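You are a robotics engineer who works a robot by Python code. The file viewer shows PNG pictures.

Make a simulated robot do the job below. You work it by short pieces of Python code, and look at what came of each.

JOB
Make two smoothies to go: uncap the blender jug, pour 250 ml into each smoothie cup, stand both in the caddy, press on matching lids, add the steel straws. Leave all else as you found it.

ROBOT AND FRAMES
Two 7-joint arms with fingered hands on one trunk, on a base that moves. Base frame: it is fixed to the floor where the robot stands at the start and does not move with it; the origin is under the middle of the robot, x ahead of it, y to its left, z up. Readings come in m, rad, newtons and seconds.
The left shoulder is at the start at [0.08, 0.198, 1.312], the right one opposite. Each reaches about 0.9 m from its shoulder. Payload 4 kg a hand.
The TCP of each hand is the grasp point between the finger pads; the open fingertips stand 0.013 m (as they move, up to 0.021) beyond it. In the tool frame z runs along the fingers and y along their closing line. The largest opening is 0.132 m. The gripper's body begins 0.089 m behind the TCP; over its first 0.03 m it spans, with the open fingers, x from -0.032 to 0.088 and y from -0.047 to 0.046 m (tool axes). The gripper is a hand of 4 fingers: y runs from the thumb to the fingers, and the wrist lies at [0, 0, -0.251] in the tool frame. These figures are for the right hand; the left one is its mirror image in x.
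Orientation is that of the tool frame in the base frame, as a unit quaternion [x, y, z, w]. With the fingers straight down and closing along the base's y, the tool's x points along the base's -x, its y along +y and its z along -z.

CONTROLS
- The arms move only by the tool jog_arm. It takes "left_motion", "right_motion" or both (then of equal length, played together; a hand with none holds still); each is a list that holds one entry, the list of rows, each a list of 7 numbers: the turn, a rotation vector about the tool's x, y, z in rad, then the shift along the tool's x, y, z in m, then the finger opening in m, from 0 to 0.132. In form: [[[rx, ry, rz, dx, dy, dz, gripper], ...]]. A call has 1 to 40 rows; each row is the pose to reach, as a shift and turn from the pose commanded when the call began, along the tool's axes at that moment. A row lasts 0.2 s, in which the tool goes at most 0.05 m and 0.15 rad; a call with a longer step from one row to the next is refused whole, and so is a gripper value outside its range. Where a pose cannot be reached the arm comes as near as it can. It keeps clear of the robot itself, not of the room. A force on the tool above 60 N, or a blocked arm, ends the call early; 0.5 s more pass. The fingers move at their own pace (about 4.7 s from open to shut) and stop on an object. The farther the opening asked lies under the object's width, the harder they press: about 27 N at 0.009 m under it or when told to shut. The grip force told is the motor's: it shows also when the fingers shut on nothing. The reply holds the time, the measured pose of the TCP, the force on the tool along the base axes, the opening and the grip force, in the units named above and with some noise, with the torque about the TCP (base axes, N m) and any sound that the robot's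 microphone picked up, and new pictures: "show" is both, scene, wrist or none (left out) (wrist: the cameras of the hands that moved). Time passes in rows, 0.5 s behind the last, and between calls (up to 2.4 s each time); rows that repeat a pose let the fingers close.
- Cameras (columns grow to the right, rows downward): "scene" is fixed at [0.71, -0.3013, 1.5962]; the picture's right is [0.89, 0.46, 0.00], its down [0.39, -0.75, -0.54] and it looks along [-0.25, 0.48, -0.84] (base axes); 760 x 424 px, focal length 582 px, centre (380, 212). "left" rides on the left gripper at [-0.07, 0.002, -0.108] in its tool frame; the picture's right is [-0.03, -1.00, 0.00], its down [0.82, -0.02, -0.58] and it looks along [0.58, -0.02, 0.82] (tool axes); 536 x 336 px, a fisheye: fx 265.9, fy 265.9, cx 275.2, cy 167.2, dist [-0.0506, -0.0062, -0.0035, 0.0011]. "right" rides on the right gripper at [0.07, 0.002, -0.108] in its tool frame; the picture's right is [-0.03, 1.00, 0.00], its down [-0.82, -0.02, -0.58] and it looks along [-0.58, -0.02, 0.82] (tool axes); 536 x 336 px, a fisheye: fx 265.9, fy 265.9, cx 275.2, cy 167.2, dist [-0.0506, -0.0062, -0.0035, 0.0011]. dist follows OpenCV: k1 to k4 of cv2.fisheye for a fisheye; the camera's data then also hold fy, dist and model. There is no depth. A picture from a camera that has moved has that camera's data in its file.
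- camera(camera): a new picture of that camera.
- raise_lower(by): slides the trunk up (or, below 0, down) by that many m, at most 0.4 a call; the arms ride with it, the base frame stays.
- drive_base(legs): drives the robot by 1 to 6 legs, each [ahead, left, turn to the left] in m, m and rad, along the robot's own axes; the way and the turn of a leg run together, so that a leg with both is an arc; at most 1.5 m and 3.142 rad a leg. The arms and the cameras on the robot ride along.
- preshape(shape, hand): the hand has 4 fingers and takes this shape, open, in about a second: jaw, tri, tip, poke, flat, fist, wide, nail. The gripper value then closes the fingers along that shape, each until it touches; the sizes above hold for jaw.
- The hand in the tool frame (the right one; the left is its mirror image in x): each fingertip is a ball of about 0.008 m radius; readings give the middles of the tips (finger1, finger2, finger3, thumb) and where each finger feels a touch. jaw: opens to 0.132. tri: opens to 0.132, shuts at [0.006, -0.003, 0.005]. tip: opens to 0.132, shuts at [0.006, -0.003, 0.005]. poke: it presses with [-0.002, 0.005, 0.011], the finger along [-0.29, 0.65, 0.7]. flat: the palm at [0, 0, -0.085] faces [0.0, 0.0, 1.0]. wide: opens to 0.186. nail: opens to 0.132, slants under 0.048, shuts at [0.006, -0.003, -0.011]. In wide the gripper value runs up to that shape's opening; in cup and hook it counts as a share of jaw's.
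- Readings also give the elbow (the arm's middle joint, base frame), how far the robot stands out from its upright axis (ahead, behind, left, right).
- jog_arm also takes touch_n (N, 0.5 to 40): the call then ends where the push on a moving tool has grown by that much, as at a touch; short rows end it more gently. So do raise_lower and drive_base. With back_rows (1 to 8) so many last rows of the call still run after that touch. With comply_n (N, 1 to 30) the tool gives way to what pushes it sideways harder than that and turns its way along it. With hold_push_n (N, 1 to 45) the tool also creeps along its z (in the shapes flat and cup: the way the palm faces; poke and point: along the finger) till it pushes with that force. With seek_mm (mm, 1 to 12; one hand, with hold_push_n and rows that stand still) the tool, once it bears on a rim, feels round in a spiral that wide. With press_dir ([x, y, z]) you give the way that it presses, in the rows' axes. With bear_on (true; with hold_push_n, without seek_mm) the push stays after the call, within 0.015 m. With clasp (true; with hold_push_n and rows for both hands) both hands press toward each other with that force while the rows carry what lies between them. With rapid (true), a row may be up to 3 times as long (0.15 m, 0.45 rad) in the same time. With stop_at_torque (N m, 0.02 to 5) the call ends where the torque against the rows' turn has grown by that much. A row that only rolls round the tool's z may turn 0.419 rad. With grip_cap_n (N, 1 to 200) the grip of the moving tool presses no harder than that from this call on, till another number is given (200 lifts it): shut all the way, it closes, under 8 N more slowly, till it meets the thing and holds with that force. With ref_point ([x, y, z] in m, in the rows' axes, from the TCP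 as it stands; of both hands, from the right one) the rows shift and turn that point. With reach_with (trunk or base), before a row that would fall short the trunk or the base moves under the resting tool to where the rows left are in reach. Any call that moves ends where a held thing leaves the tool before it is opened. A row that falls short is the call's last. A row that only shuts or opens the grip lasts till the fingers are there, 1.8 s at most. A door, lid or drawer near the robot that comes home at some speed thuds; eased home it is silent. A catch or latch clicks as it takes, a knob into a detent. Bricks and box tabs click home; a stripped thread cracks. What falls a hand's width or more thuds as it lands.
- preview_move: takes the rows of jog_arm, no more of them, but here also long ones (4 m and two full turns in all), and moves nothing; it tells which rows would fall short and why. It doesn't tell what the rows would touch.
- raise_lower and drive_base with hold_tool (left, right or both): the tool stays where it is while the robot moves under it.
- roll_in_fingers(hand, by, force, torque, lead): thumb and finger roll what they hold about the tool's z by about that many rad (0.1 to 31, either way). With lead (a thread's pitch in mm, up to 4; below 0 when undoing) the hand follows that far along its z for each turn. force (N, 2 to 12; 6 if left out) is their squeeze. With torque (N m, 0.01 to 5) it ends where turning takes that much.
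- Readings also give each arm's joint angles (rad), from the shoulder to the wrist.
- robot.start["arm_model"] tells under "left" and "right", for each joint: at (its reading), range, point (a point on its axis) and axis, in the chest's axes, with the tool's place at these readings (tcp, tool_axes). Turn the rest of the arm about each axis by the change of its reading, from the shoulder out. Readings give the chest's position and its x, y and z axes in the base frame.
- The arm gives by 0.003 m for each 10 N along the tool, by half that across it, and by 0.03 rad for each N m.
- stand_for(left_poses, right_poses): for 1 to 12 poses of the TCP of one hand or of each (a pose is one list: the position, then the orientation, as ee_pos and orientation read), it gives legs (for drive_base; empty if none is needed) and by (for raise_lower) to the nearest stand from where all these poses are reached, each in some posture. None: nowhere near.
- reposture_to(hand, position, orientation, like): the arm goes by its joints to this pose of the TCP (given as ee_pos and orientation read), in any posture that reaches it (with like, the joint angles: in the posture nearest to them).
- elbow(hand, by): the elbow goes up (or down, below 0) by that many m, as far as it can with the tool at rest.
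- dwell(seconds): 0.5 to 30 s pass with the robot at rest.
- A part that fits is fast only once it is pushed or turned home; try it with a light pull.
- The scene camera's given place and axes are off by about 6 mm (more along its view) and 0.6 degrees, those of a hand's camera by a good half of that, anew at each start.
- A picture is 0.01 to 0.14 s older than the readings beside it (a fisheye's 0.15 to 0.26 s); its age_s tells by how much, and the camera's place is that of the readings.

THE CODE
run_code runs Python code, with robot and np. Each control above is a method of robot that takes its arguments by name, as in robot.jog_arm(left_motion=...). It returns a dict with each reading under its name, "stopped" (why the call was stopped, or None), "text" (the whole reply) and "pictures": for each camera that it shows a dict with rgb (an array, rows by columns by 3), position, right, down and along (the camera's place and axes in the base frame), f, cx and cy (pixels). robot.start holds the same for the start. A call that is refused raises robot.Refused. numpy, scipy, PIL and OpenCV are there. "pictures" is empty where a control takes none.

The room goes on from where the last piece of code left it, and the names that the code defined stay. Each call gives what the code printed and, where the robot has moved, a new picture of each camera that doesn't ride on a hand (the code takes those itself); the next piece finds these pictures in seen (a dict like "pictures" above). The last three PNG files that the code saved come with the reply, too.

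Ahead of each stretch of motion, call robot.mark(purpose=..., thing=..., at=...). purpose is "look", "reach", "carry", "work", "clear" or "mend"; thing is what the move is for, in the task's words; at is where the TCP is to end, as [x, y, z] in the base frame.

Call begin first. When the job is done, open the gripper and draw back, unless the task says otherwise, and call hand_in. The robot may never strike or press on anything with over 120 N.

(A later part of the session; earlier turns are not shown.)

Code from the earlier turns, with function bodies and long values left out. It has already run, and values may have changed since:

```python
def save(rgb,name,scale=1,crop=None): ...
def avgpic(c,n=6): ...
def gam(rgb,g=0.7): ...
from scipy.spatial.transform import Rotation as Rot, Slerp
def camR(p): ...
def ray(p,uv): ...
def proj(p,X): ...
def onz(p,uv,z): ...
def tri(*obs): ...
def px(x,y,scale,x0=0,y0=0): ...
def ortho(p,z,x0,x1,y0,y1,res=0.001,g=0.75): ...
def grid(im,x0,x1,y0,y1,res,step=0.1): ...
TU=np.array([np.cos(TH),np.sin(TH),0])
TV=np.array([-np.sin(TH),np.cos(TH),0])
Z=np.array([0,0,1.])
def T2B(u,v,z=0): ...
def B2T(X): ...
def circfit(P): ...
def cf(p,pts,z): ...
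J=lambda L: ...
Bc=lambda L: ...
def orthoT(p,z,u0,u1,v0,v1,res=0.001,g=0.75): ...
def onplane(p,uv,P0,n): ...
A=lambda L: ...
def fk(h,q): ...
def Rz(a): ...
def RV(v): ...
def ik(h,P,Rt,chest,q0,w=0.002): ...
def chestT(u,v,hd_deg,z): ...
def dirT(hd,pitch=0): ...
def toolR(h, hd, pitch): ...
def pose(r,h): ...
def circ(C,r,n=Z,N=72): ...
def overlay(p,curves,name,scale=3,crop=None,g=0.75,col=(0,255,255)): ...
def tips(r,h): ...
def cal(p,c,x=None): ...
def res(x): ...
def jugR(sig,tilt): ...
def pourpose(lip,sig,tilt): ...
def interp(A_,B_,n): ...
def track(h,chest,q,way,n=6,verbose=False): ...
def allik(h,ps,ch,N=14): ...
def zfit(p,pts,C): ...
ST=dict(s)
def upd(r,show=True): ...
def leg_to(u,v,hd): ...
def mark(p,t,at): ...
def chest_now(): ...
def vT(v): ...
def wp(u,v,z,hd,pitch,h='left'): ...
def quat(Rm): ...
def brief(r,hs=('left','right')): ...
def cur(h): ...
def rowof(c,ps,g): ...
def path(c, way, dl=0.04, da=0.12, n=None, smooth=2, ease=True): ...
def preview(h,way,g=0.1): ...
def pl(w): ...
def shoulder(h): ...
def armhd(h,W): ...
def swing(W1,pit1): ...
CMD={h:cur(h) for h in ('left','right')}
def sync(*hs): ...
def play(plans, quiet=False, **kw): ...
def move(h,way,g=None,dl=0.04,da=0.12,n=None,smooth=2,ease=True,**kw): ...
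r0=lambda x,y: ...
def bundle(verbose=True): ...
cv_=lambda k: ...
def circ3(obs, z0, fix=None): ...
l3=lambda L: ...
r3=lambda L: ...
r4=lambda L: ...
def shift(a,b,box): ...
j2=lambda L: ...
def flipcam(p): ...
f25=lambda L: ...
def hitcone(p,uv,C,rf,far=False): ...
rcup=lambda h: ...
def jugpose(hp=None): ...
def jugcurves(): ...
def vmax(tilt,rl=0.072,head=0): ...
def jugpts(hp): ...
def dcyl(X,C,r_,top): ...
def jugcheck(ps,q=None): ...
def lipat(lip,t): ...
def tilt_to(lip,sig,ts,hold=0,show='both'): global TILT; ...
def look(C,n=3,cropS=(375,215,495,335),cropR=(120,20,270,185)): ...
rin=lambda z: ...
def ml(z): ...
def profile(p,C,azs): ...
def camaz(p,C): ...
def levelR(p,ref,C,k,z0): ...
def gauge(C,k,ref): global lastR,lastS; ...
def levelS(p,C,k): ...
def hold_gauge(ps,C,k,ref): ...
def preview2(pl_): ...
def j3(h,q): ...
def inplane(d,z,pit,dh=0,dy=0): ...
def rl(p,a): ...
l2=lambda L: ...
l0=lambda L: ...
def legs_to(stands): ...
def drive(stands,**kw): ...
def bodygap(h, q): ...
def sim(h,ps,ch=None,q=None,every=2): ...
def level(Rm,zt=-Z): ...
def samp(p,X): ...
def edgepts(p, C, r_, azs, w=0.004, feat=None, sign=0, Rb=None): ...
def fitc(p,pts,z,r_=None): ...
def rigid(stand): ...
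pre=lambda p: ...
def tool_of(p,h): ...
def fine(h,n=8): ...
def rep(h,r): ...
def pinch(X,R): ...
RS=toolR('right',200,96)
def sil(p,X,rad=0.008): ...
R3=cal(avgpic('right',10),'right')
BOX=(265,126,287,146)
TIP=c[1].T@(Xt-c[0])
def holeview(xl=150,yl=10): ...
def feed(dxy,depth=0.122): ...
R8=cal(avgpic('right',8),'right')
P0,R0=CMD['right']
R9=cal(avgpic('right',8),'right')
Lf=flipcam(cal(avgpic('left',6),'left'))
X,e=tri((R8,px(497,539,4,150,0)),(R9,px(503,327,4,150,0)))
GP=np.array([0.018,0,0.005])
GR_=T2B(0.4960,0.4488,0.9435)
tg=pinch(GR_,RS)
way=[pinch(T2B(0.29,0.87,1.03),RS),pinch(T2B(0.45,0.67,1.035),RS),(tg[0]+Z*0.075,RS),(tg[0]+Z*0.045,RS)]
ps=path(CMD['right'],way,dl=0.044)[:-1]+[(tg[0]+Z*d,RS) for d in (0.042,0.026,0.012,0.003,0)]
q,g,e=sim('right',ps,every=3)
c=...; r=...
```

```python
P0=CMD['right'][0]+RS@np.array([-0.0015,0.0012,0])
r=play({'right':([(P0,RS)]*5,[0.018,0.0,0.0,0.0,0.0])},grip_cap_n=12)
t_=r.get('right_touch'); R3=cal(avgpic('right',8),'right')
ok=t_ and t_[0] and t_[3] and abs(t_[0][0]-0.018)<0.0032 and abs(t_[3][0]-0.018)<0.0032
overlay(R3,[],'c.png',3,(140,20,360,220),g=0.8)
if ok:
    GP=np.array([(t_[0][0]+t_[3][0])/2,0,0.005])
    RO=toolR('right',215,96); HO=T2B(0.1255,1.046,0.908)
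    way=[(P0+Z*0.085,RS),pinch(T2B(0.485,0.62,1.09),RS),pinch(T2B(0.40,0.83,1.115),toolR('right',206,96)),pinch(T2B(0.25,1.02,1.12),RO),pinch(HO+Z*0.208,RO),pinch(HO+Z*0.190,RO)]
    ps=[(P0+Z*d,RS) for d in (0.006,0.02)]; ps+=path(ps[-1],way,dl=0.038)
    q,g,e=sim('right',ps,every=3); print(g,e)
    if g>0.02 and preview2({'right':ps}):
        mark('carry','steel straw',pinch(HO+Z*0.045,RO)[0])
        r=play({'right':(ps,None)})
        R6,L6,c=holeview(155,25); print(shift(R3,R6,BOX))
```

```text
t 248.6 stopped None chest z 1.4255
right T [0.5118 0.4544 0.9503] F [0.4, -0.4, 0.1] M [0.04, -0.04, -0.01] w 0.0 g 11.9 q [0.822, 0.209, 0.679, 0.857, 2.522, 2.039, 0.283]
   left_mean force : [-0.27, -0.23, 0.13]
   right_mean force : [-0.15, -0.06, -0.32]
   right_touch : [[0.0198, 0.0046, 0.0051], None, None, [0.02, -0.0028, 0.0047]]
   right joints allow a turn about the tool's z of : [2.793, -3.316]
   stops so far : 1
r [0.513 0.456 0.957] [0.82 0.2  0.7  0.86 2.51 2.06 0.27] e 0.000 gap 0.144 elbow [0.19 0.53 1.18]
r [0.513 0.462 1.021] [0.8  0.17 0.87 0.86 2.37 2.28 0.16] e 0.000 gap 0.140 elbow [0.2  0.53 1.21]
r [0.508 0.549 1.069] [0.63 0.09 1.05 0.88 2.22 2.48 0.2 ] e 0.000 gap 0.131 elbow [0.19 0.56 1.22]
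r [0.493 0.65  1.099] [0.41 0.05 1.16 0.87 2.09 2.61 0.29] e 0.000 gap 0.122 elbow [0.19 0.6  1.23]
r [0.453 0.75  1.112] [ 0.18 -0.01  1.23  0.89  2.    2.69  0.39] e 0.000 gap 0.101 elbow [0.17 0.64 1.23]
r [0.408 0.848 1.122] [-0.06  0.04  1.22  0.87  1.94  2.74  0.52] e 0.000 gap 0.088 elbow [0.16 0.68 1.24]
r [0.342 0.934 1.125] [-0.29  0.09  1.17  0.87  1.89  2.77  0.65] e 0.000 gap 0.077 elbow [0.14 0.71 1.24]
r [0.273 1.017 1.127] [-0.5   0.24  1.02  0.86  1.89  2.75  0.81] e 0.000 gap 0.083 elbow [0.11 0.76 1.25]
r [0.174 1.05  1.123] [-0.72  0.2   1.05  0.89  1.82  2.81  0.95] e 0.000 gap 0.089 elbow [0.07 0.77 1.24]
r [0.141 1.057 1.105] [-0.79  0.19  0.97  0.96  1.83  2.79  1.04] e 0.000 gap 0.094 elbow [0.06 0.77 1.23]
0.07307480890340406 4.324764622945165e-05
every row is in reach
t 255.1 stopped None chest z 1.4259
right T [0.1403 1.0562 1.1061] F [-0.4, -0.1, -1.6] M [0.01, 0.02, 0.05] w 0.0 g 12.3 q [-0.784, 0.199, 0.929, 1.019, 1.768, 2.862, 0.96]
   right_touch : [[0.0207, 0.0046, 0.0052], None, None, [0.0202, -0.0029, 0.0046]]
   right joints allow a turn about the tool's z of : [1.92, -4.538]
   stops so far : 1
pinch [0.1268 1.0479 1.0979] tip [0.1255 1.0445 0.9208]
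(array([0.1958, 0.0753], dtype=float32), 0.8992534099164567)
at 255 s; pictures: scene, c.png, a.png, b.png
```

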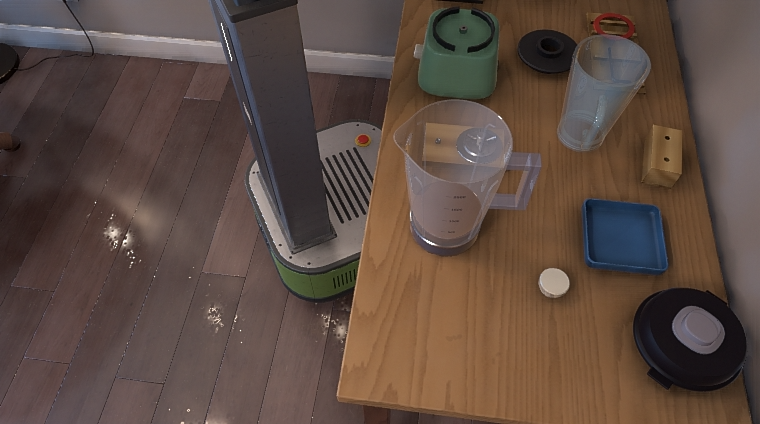

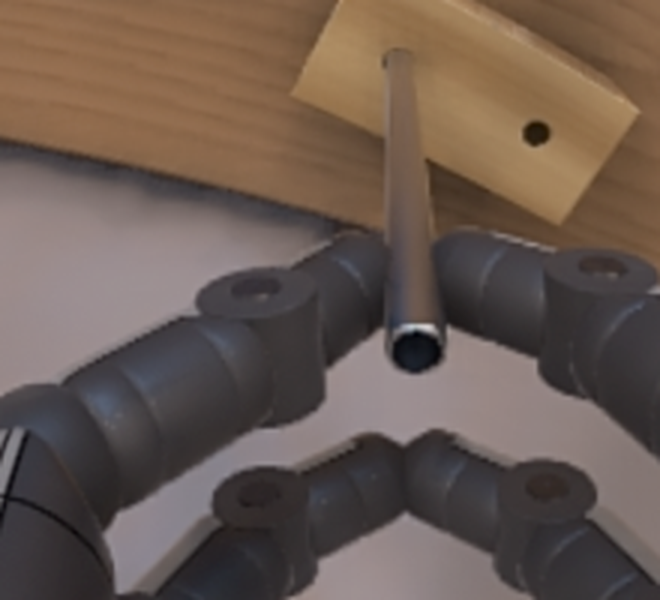

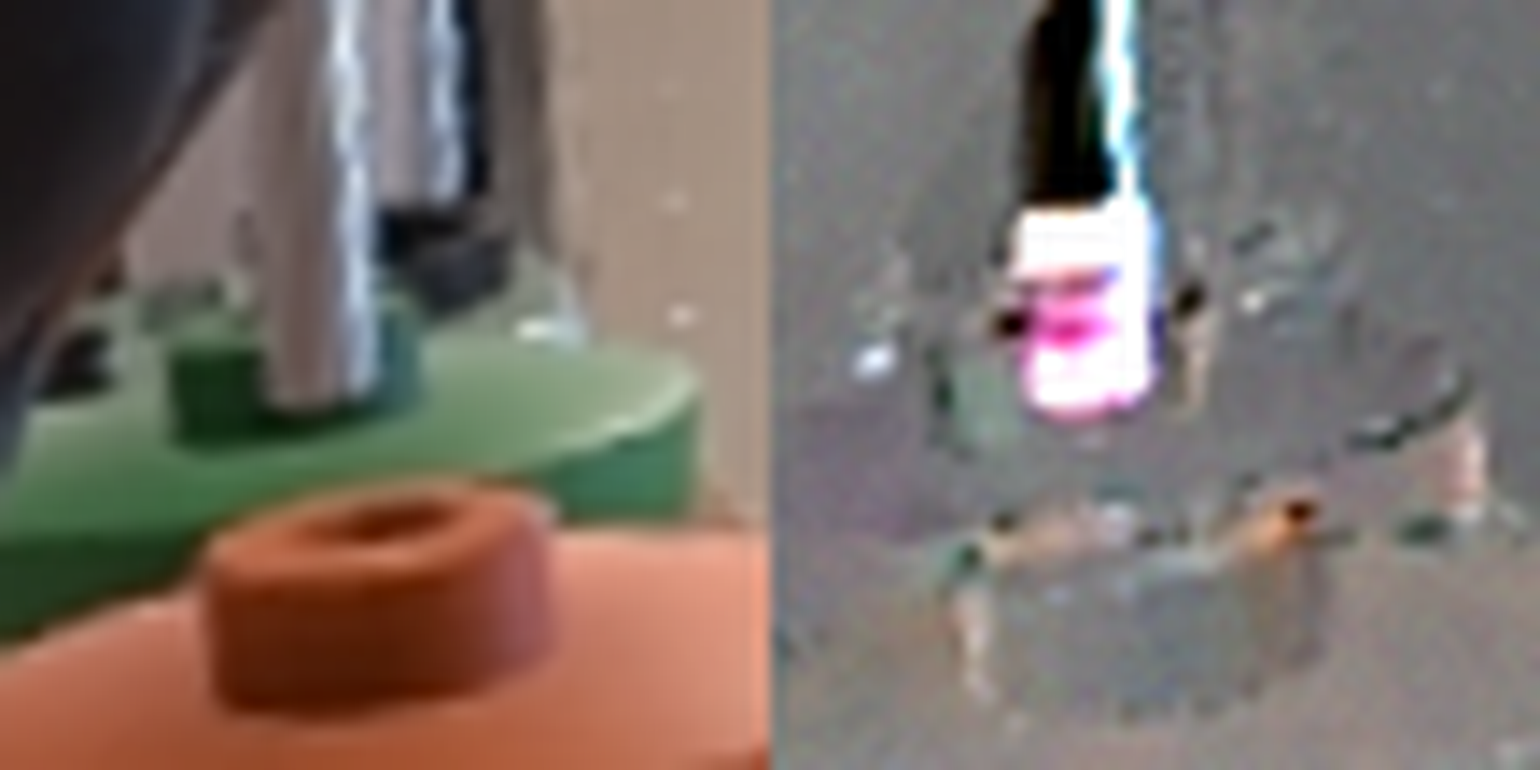

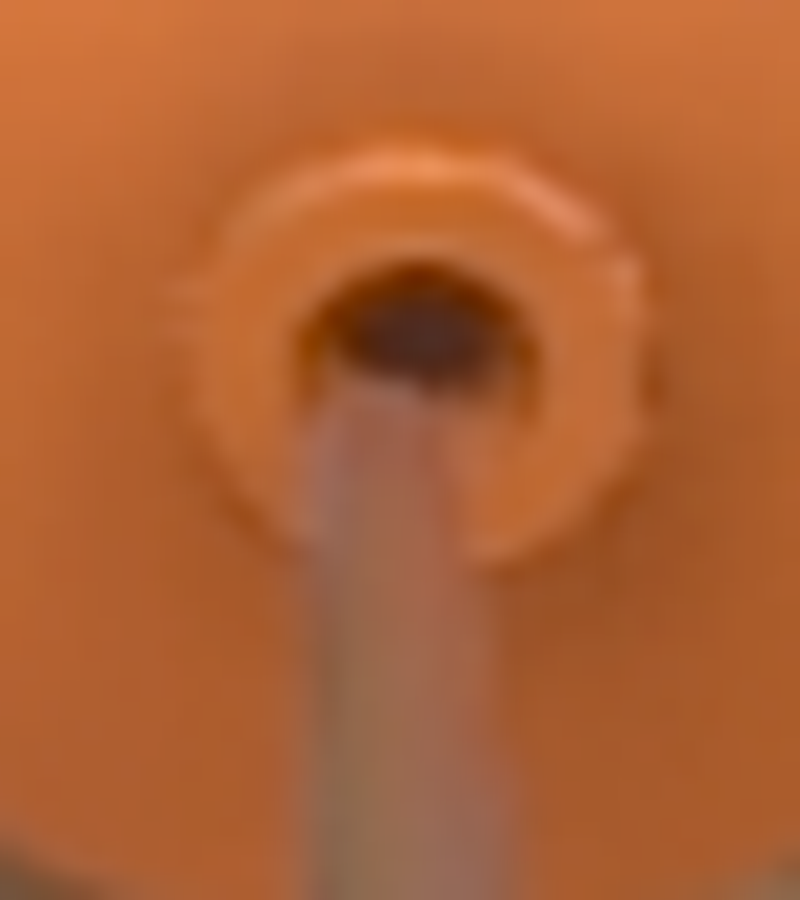

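```python
Xt,e1=tri((R6,px(378,447,20,253,10)),(L6,px(321,398,14,155,25)))
Xh,e2=tri((R6,px(416,373,20,253,10)),(L6,px(378,530,14,155,25)))
print(B2T(Xt),e1,B2T(Xh),e2,'tip-hole mm',vT((Xt-Xh)*1000))
GP=np.array([0.0202,0.0008,0.005])
Pp=c[0]+c[1]@GP; print('tip-pinch',vT(Xt-Pp)); print('rot err',vT(Rot.from_matrix(c[1]@RO.T).as_rotvec()),'pos err',vT(c[0]-CMD['right'][0]))
TIP=c[1].T@(Xt-c[0]); off=(Xh-Xt)*[1,1,0]
if np.linalg.norm(off)<0.005:
    dv=(Xt-Pp)/np.linalg.norm(Xt-Pp); Rc=RV(np.cross(dv,-Z)*0.6)
    P0,R0=CMD['right']; R1_=Rc@R0
    tipc=P0+R0@TIP+off
    r=play({'right':([(tipc-Z*d-R1_@TIP,R1_) for d in (0.004,0.007)],None)})
    R7,L7,c=holeview(155,25)
```

```text
[0.1262 1.0453 0.9205] [0.002, 0.002] [0.1231 1.0458 0.9098] [0.0021, 0.0021] tip-hole mm [ 3.136 -0.481 10.646]
tip-pinch [ 0.    -0.003 -0.177]
rot err [0.001 0.001 0.002] pos err [ 0.001  0.002 -0.   ]
t 256.0 stopped None chest z 1.4286
right T [0.1376 1.0541 1.0974] F [-0.1, 0.1, -1.2] M [0.02, -0.05, 0.02] w 0.0 g 12.1 q [-0.787, 0.178, 0.899, 1.061, 1.815, 2.815, 1.011]
   right_touch : [[0.0203, 0.0053, 0.0055], None, None, [0.0203, -0.0018, 0.0049]]
   right joints allow a turn about the tool's z of : [1.92, -4.538]
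   stops so far : 1
pinch [0.1218 1.0467 1.0912] tip [0.1217 1.0447 0.9137]
at 256 s; pictures: scene, a.png, b.png
```

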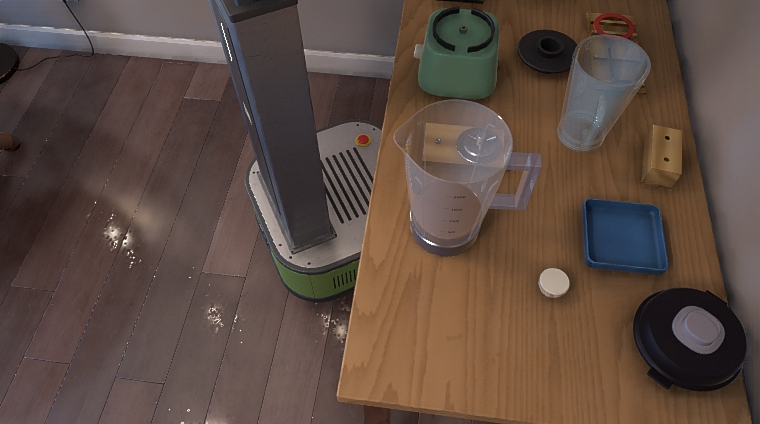

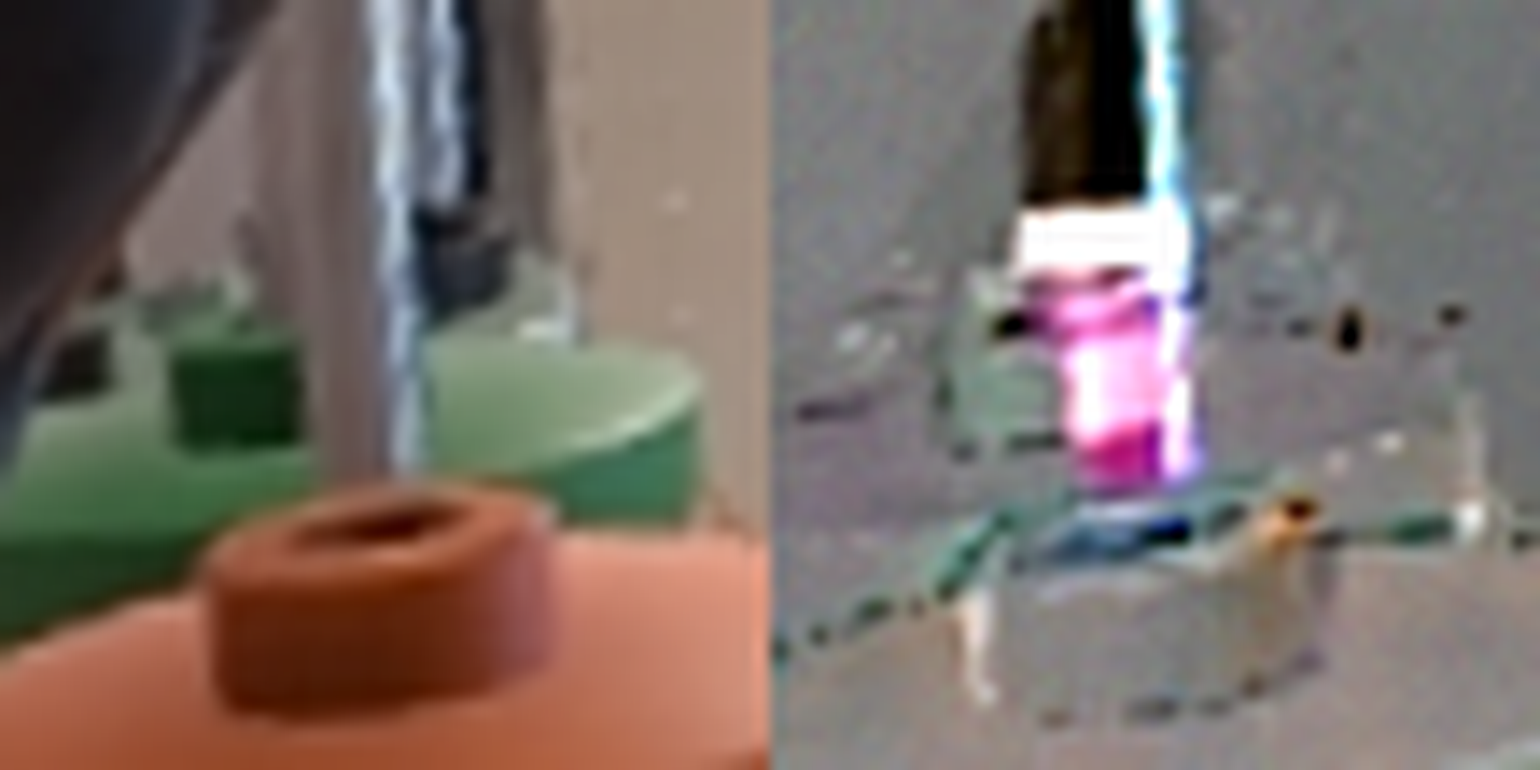

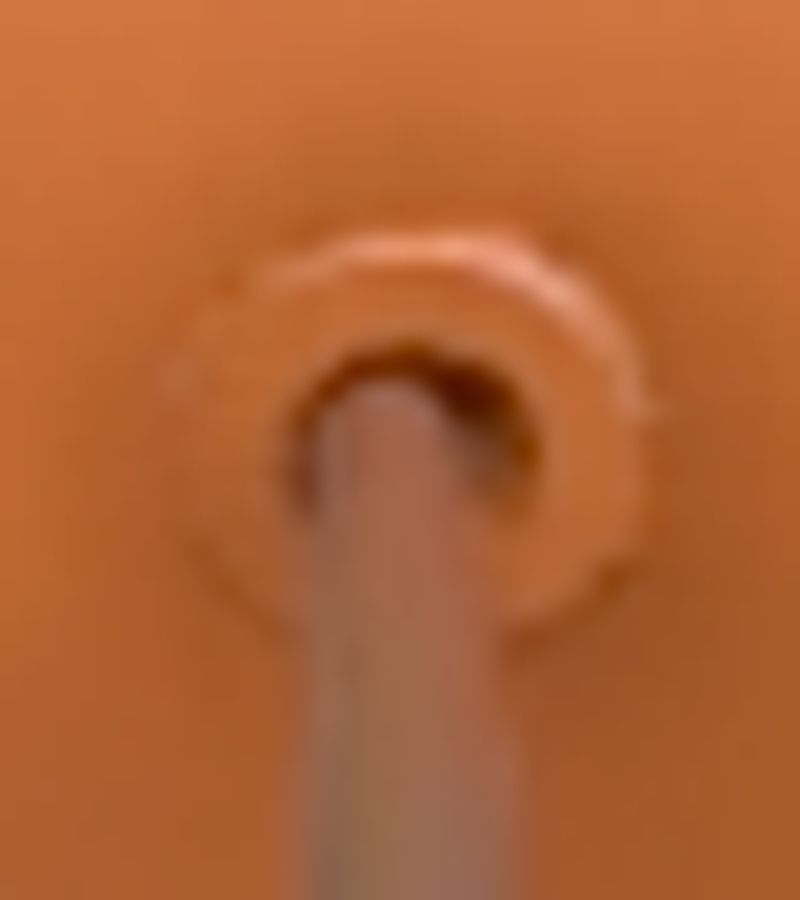

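```python
def feed(dxy,depth=0.123):
    P0,R0=CMD['right']; P0=P0+dxy
    r=play({'right':([(P0-Z*d,R0) for d in (0.001,0.005,0.01,0.015,0.02)],None)},touch_n=2.5)
    if r['stopped']: return r
    ps=path(CMD['right'],[(P0-Z*depth-TV*0.0015,R0)],dl=0.016)
    r=play({'right':(ps,None)})
    if r['stopped'] or r['right_ft_force'][2]>2: return r
    P0=CMD['right'][0]
    r=play({'right':([(P0-Z*d,R0) for d in np.arange(1,11)*0.0025],None)},touch_n=1.8)
    return r
r=feed(TV*0.002+TU*0.0002)
R8=cal(avgpic('right',8),'right'); c=fine('right',10); print('pinch',B2T(c[0]+c[1]@GP),'tip',B2T(c[0]+c[1]@TIP))
Lf=flipcam(cal(avgpic('left',6),'left'))
overlay(R8,[],'b.png',4,(150,0,400,220),g=0.8); save(gam(Lf['rgb'][10:190,115:255],0.85),'a.png',5)
```

```text
t 257.5 stopped None chest z 1.4284
right T [0.1392 1.0569 1.077 ] F [0.3, -0.2, 0.5] M [0.02, -0.01, -0.01] w 0.0 g 11.4 q [-0.785, 0.195, 0.806, 1.107, 1.906, 2.716, 1.103]
   right_touch : [[0.02, 0.0046, 0.0047], None, None, [0.0202, -0.0022, 0.0048]]
   right joints allow a turn about the tool's z of : [1.92, -4.538]
   stops so far : 1
t 259.4 stopped None chest z 1.4285
right T [0.1392 1.055  0.9758] F [-0.7, -0.6, 0.0] M [0.04, 0.0, -0.03] w 0.0 g 11.6 q [-0.785, 0.218, 0.49, 1.197, 2.241, 2.288, 1.447]
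   right_touch : [[0.0197, 0.0049, 0.0045], None, None, [0.0206, -0.0015, 0.0048]]
   right joints allow a turn about the tool's z of : [1.571, -4.712]
   stops so far : 1
t 261.6 stopped stopped in row 8 (right hand): the force on the tool changed by as much as was asked; the commanded pose now lies on the row's line, as far along as the tool got chest z 1.4285
right T [0.1384 1.0544 0.9592] F [0.0, -0.4, 0.7] M [0.0, 0.01, 0.0] w 0.0 g 12.4 q [-0.784, 0.225, 0.449, 1.194, 2.285, 2.224, 1.489]
   right_touch : [[0.0203, 0.0053, 0.0044], None, None, [0.0199, -0.0021, 0.0051]]
   right joints allow a turn about the tool's z of : [1.571, -4.712]
   stops so far : 1
   stopped in row 8 (right hand) : the force on the tool changed by as much as was asked; the commanded pose now lies on the row's line, as far along as the tool got
pinch [0.124  1.047  0.9522] tip [0.1239 1.0452 0.7748]
at 262 s; pictures: scene, b.png, a.png
```

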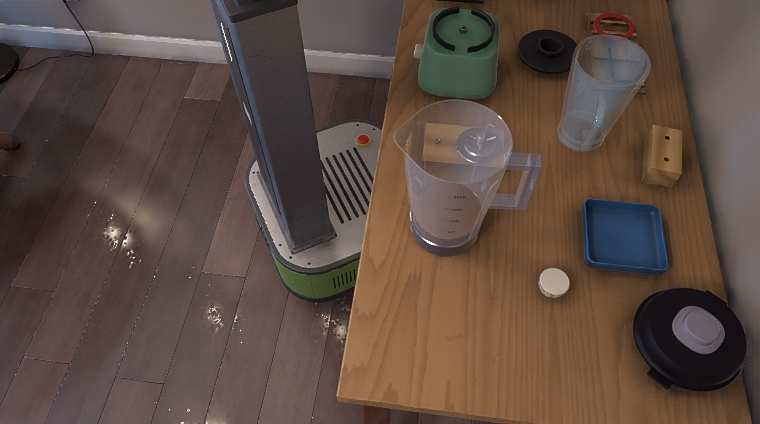

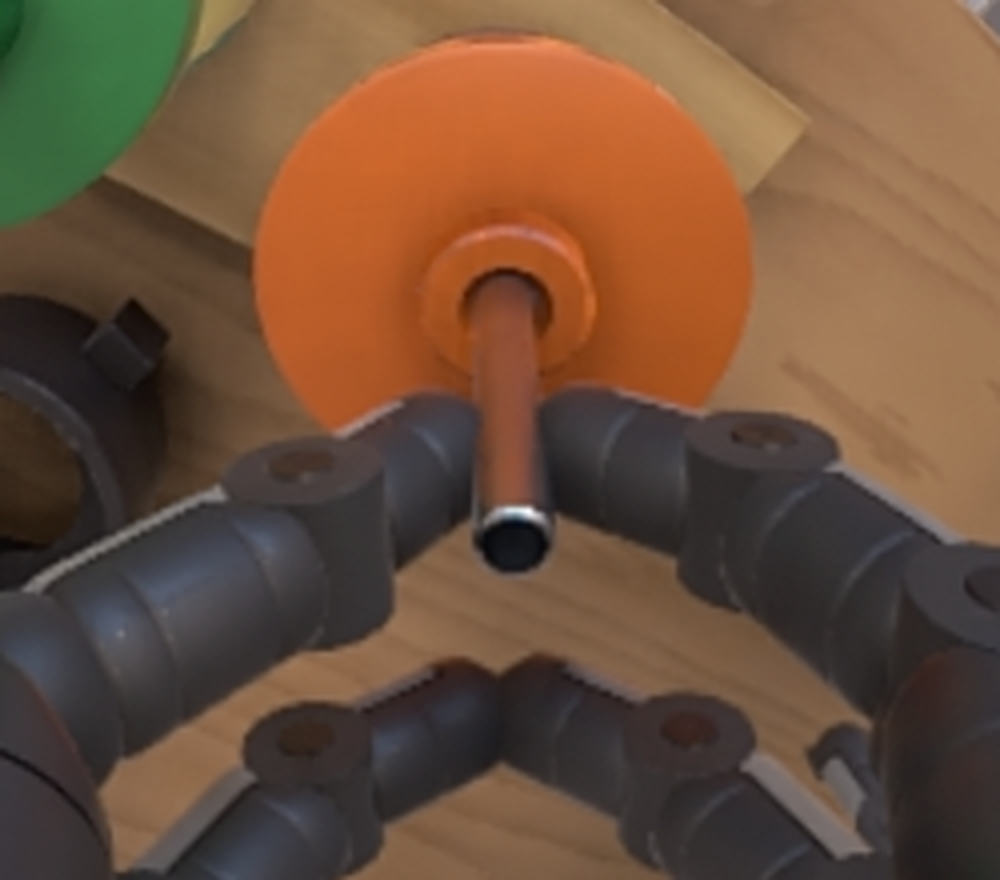

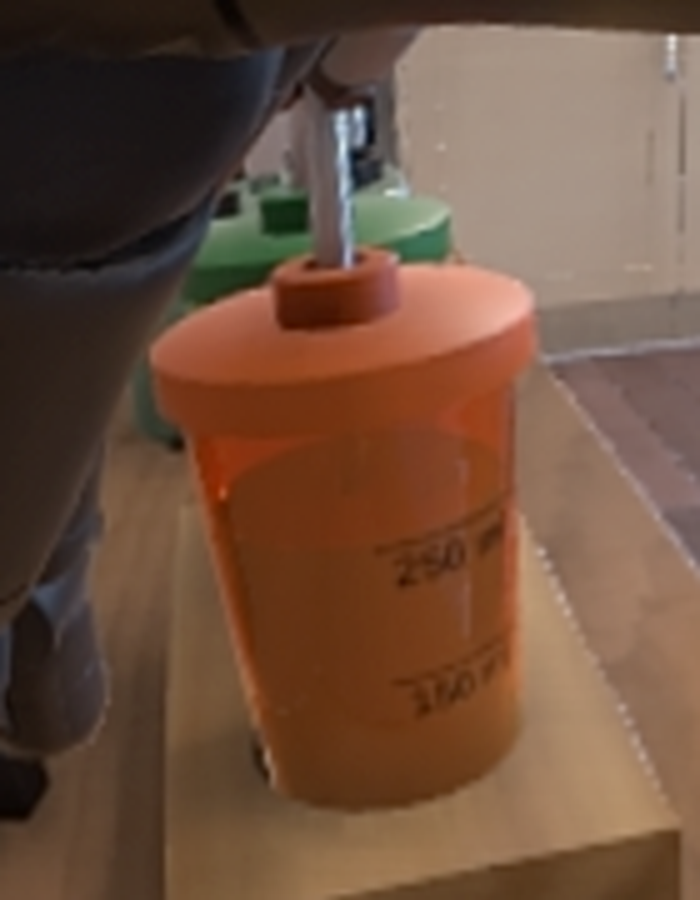

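```python
P0,R0=CMD['right']; PL,RL=CMD['left']
end=(T2B(0.22,1.0,1.10),toolR('right',200,90))
ps=[(P0,R0)]*3+[(P0+Z*d,R0) for d in (0.008,0.026)]
ps+=path(ps[-1],[(P0+Z*0.075,R0),end],dl=0.035)
pl=[(PL,RL)]*5+path((PL,RL),[(PL+Z*0.12,RL)],n=len(ps)-5)
print(sim('right',ps,every=0)[1:])
qq,e,pts=ik('left',*pl[-1],chest_now(),np.array(ST['left_joint angles']),0.01); print(qq.round(2),e,[B2T(p).round(2) for p in pts[3:]])
okk=preview2({'right':ps,'left':pl})
if okk and e<0.005:
    mark('clear','steel straw',end[0])
    r=play({'right':(ps,[0.035]*6+[0.09]*(len(ps)-6)),'left':(pl,None)},grip_cap_n=200)
    Rf=cal(avgpic('right',6),'right'); Lf=flipcam(cal(avgpic('left',6),'left'))
    save(gam(Rf['rgb'],0.85),'b.png',2.5); save(gam(Lf['rgb'],0.85),'a.png',2.5)
```

```text
(np.float64(0.07491667332728208), np.float64(8.530722031679113e-05))
[ 0.3   0.14  1.33  0.11  1.01 -2.4   2.83] 0.00018711031305653245 [array([-0.07,  1.06,  1.28]), array([-0.01,  1.13,  1.25]), array([0.13, 1.29, 1.25]), array([0.12, 1.27, 1.18])]
every row is in reach
t 265.9 stopped None chest z 1.432
right T [0.2186 1.0007 1.0989] F [-0.1, 0.1, 0.3] M [-0.01, -0.02, 0.01] w 0.089 g 0.1 q [-0.559, 0.096, 1.105, 0.873, 1.82, 2.883, 1.019]
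left T [0.102  1.2192 1.009 ] F [0.1, 0.0, -0.5] M [0.01, -0.01, 0.0] w 0.1478 g 0.0 q [0.298, 0.134, 1.283, 0.19, 1.044, -2.436, 2.862]
   left joints allow a turn about the tool's z of : [6.109, -0.175]
   right joints allow a turn about the tool's z of : [1.92, -4.538]
   stops so far : 1
at 266 s; pictures: scene, b.png, a.png
```

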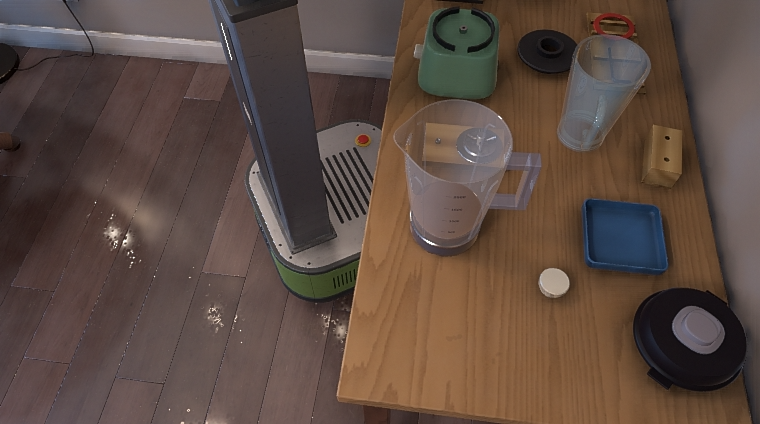

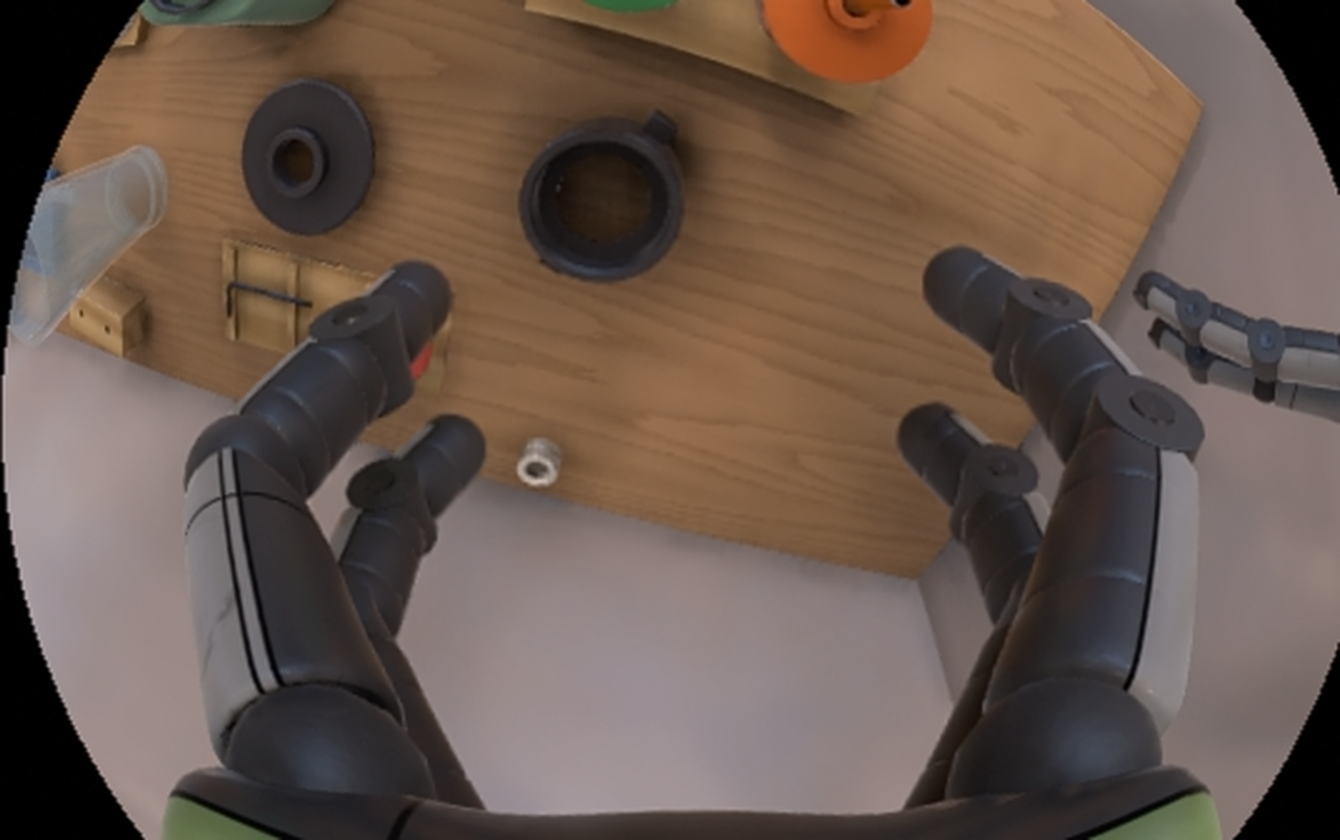

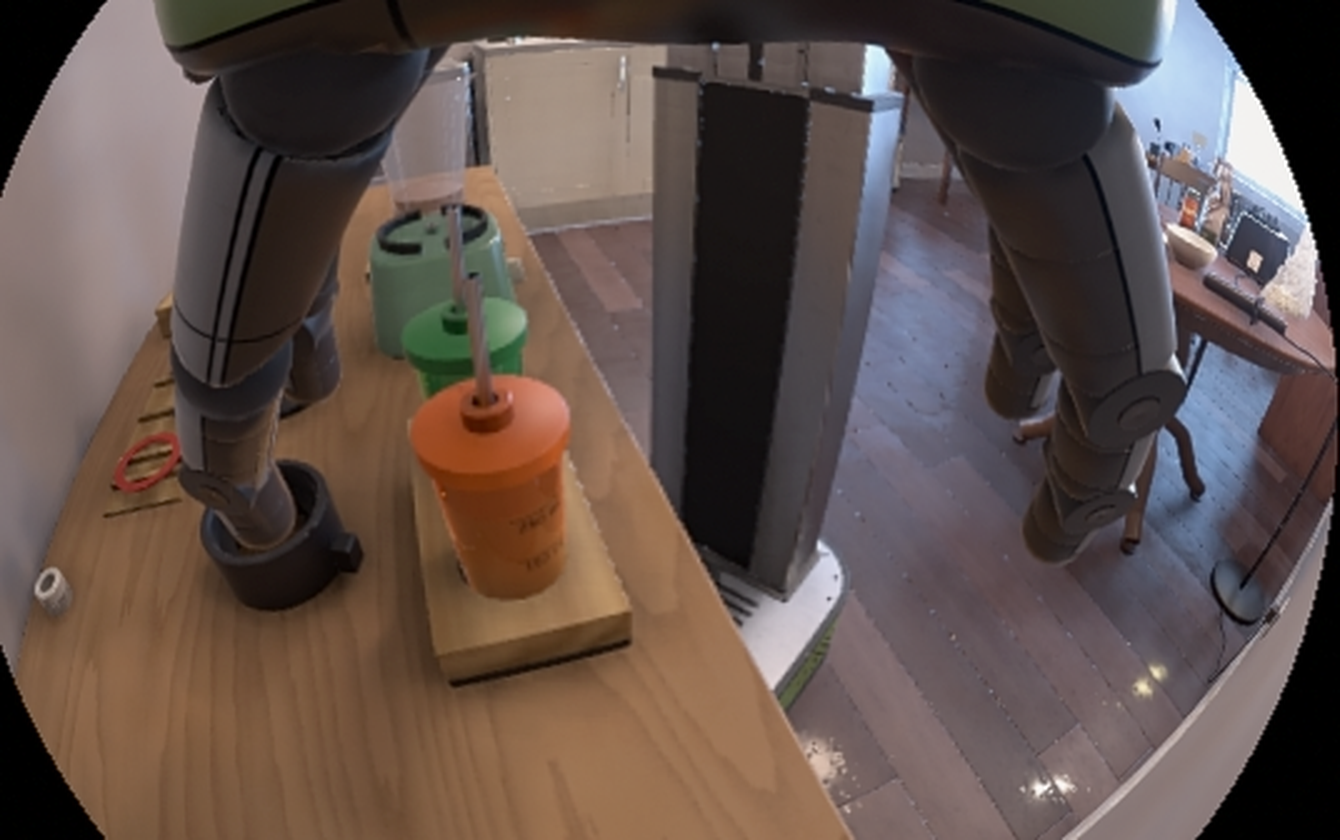

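```python
S0=robot.start['pictures']['scene']['rgb']; Sn=avgpic('scene',4)['rgb']
save(np.hstack([np.array(S0)[:,320:],Sn[:,320:]]),'a.png',1.8)
save(gam(Lf['rgb'][50:290,120:280],0.8),'b.png',4.5)
```

```text
at 266 s; pictures: a.png, b.png
```

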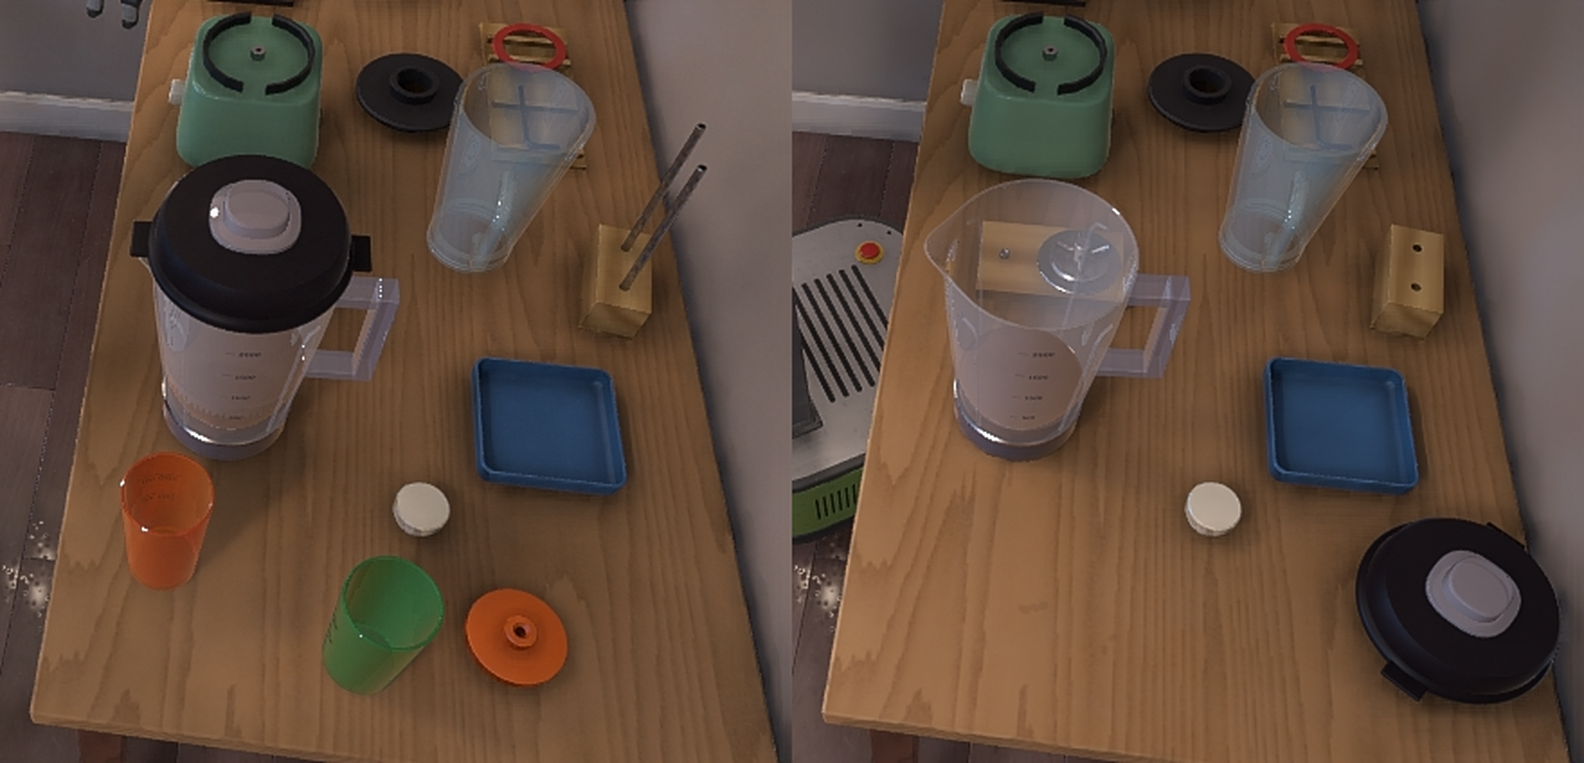

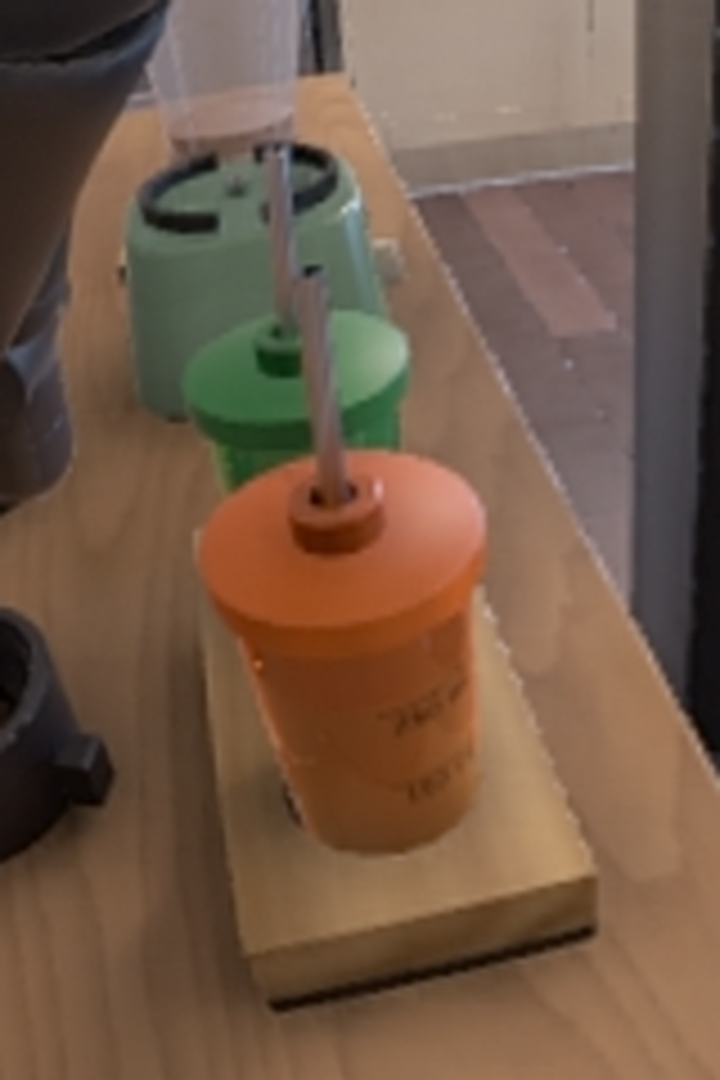

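Request:
hand_in()

```text
Handed in.
```

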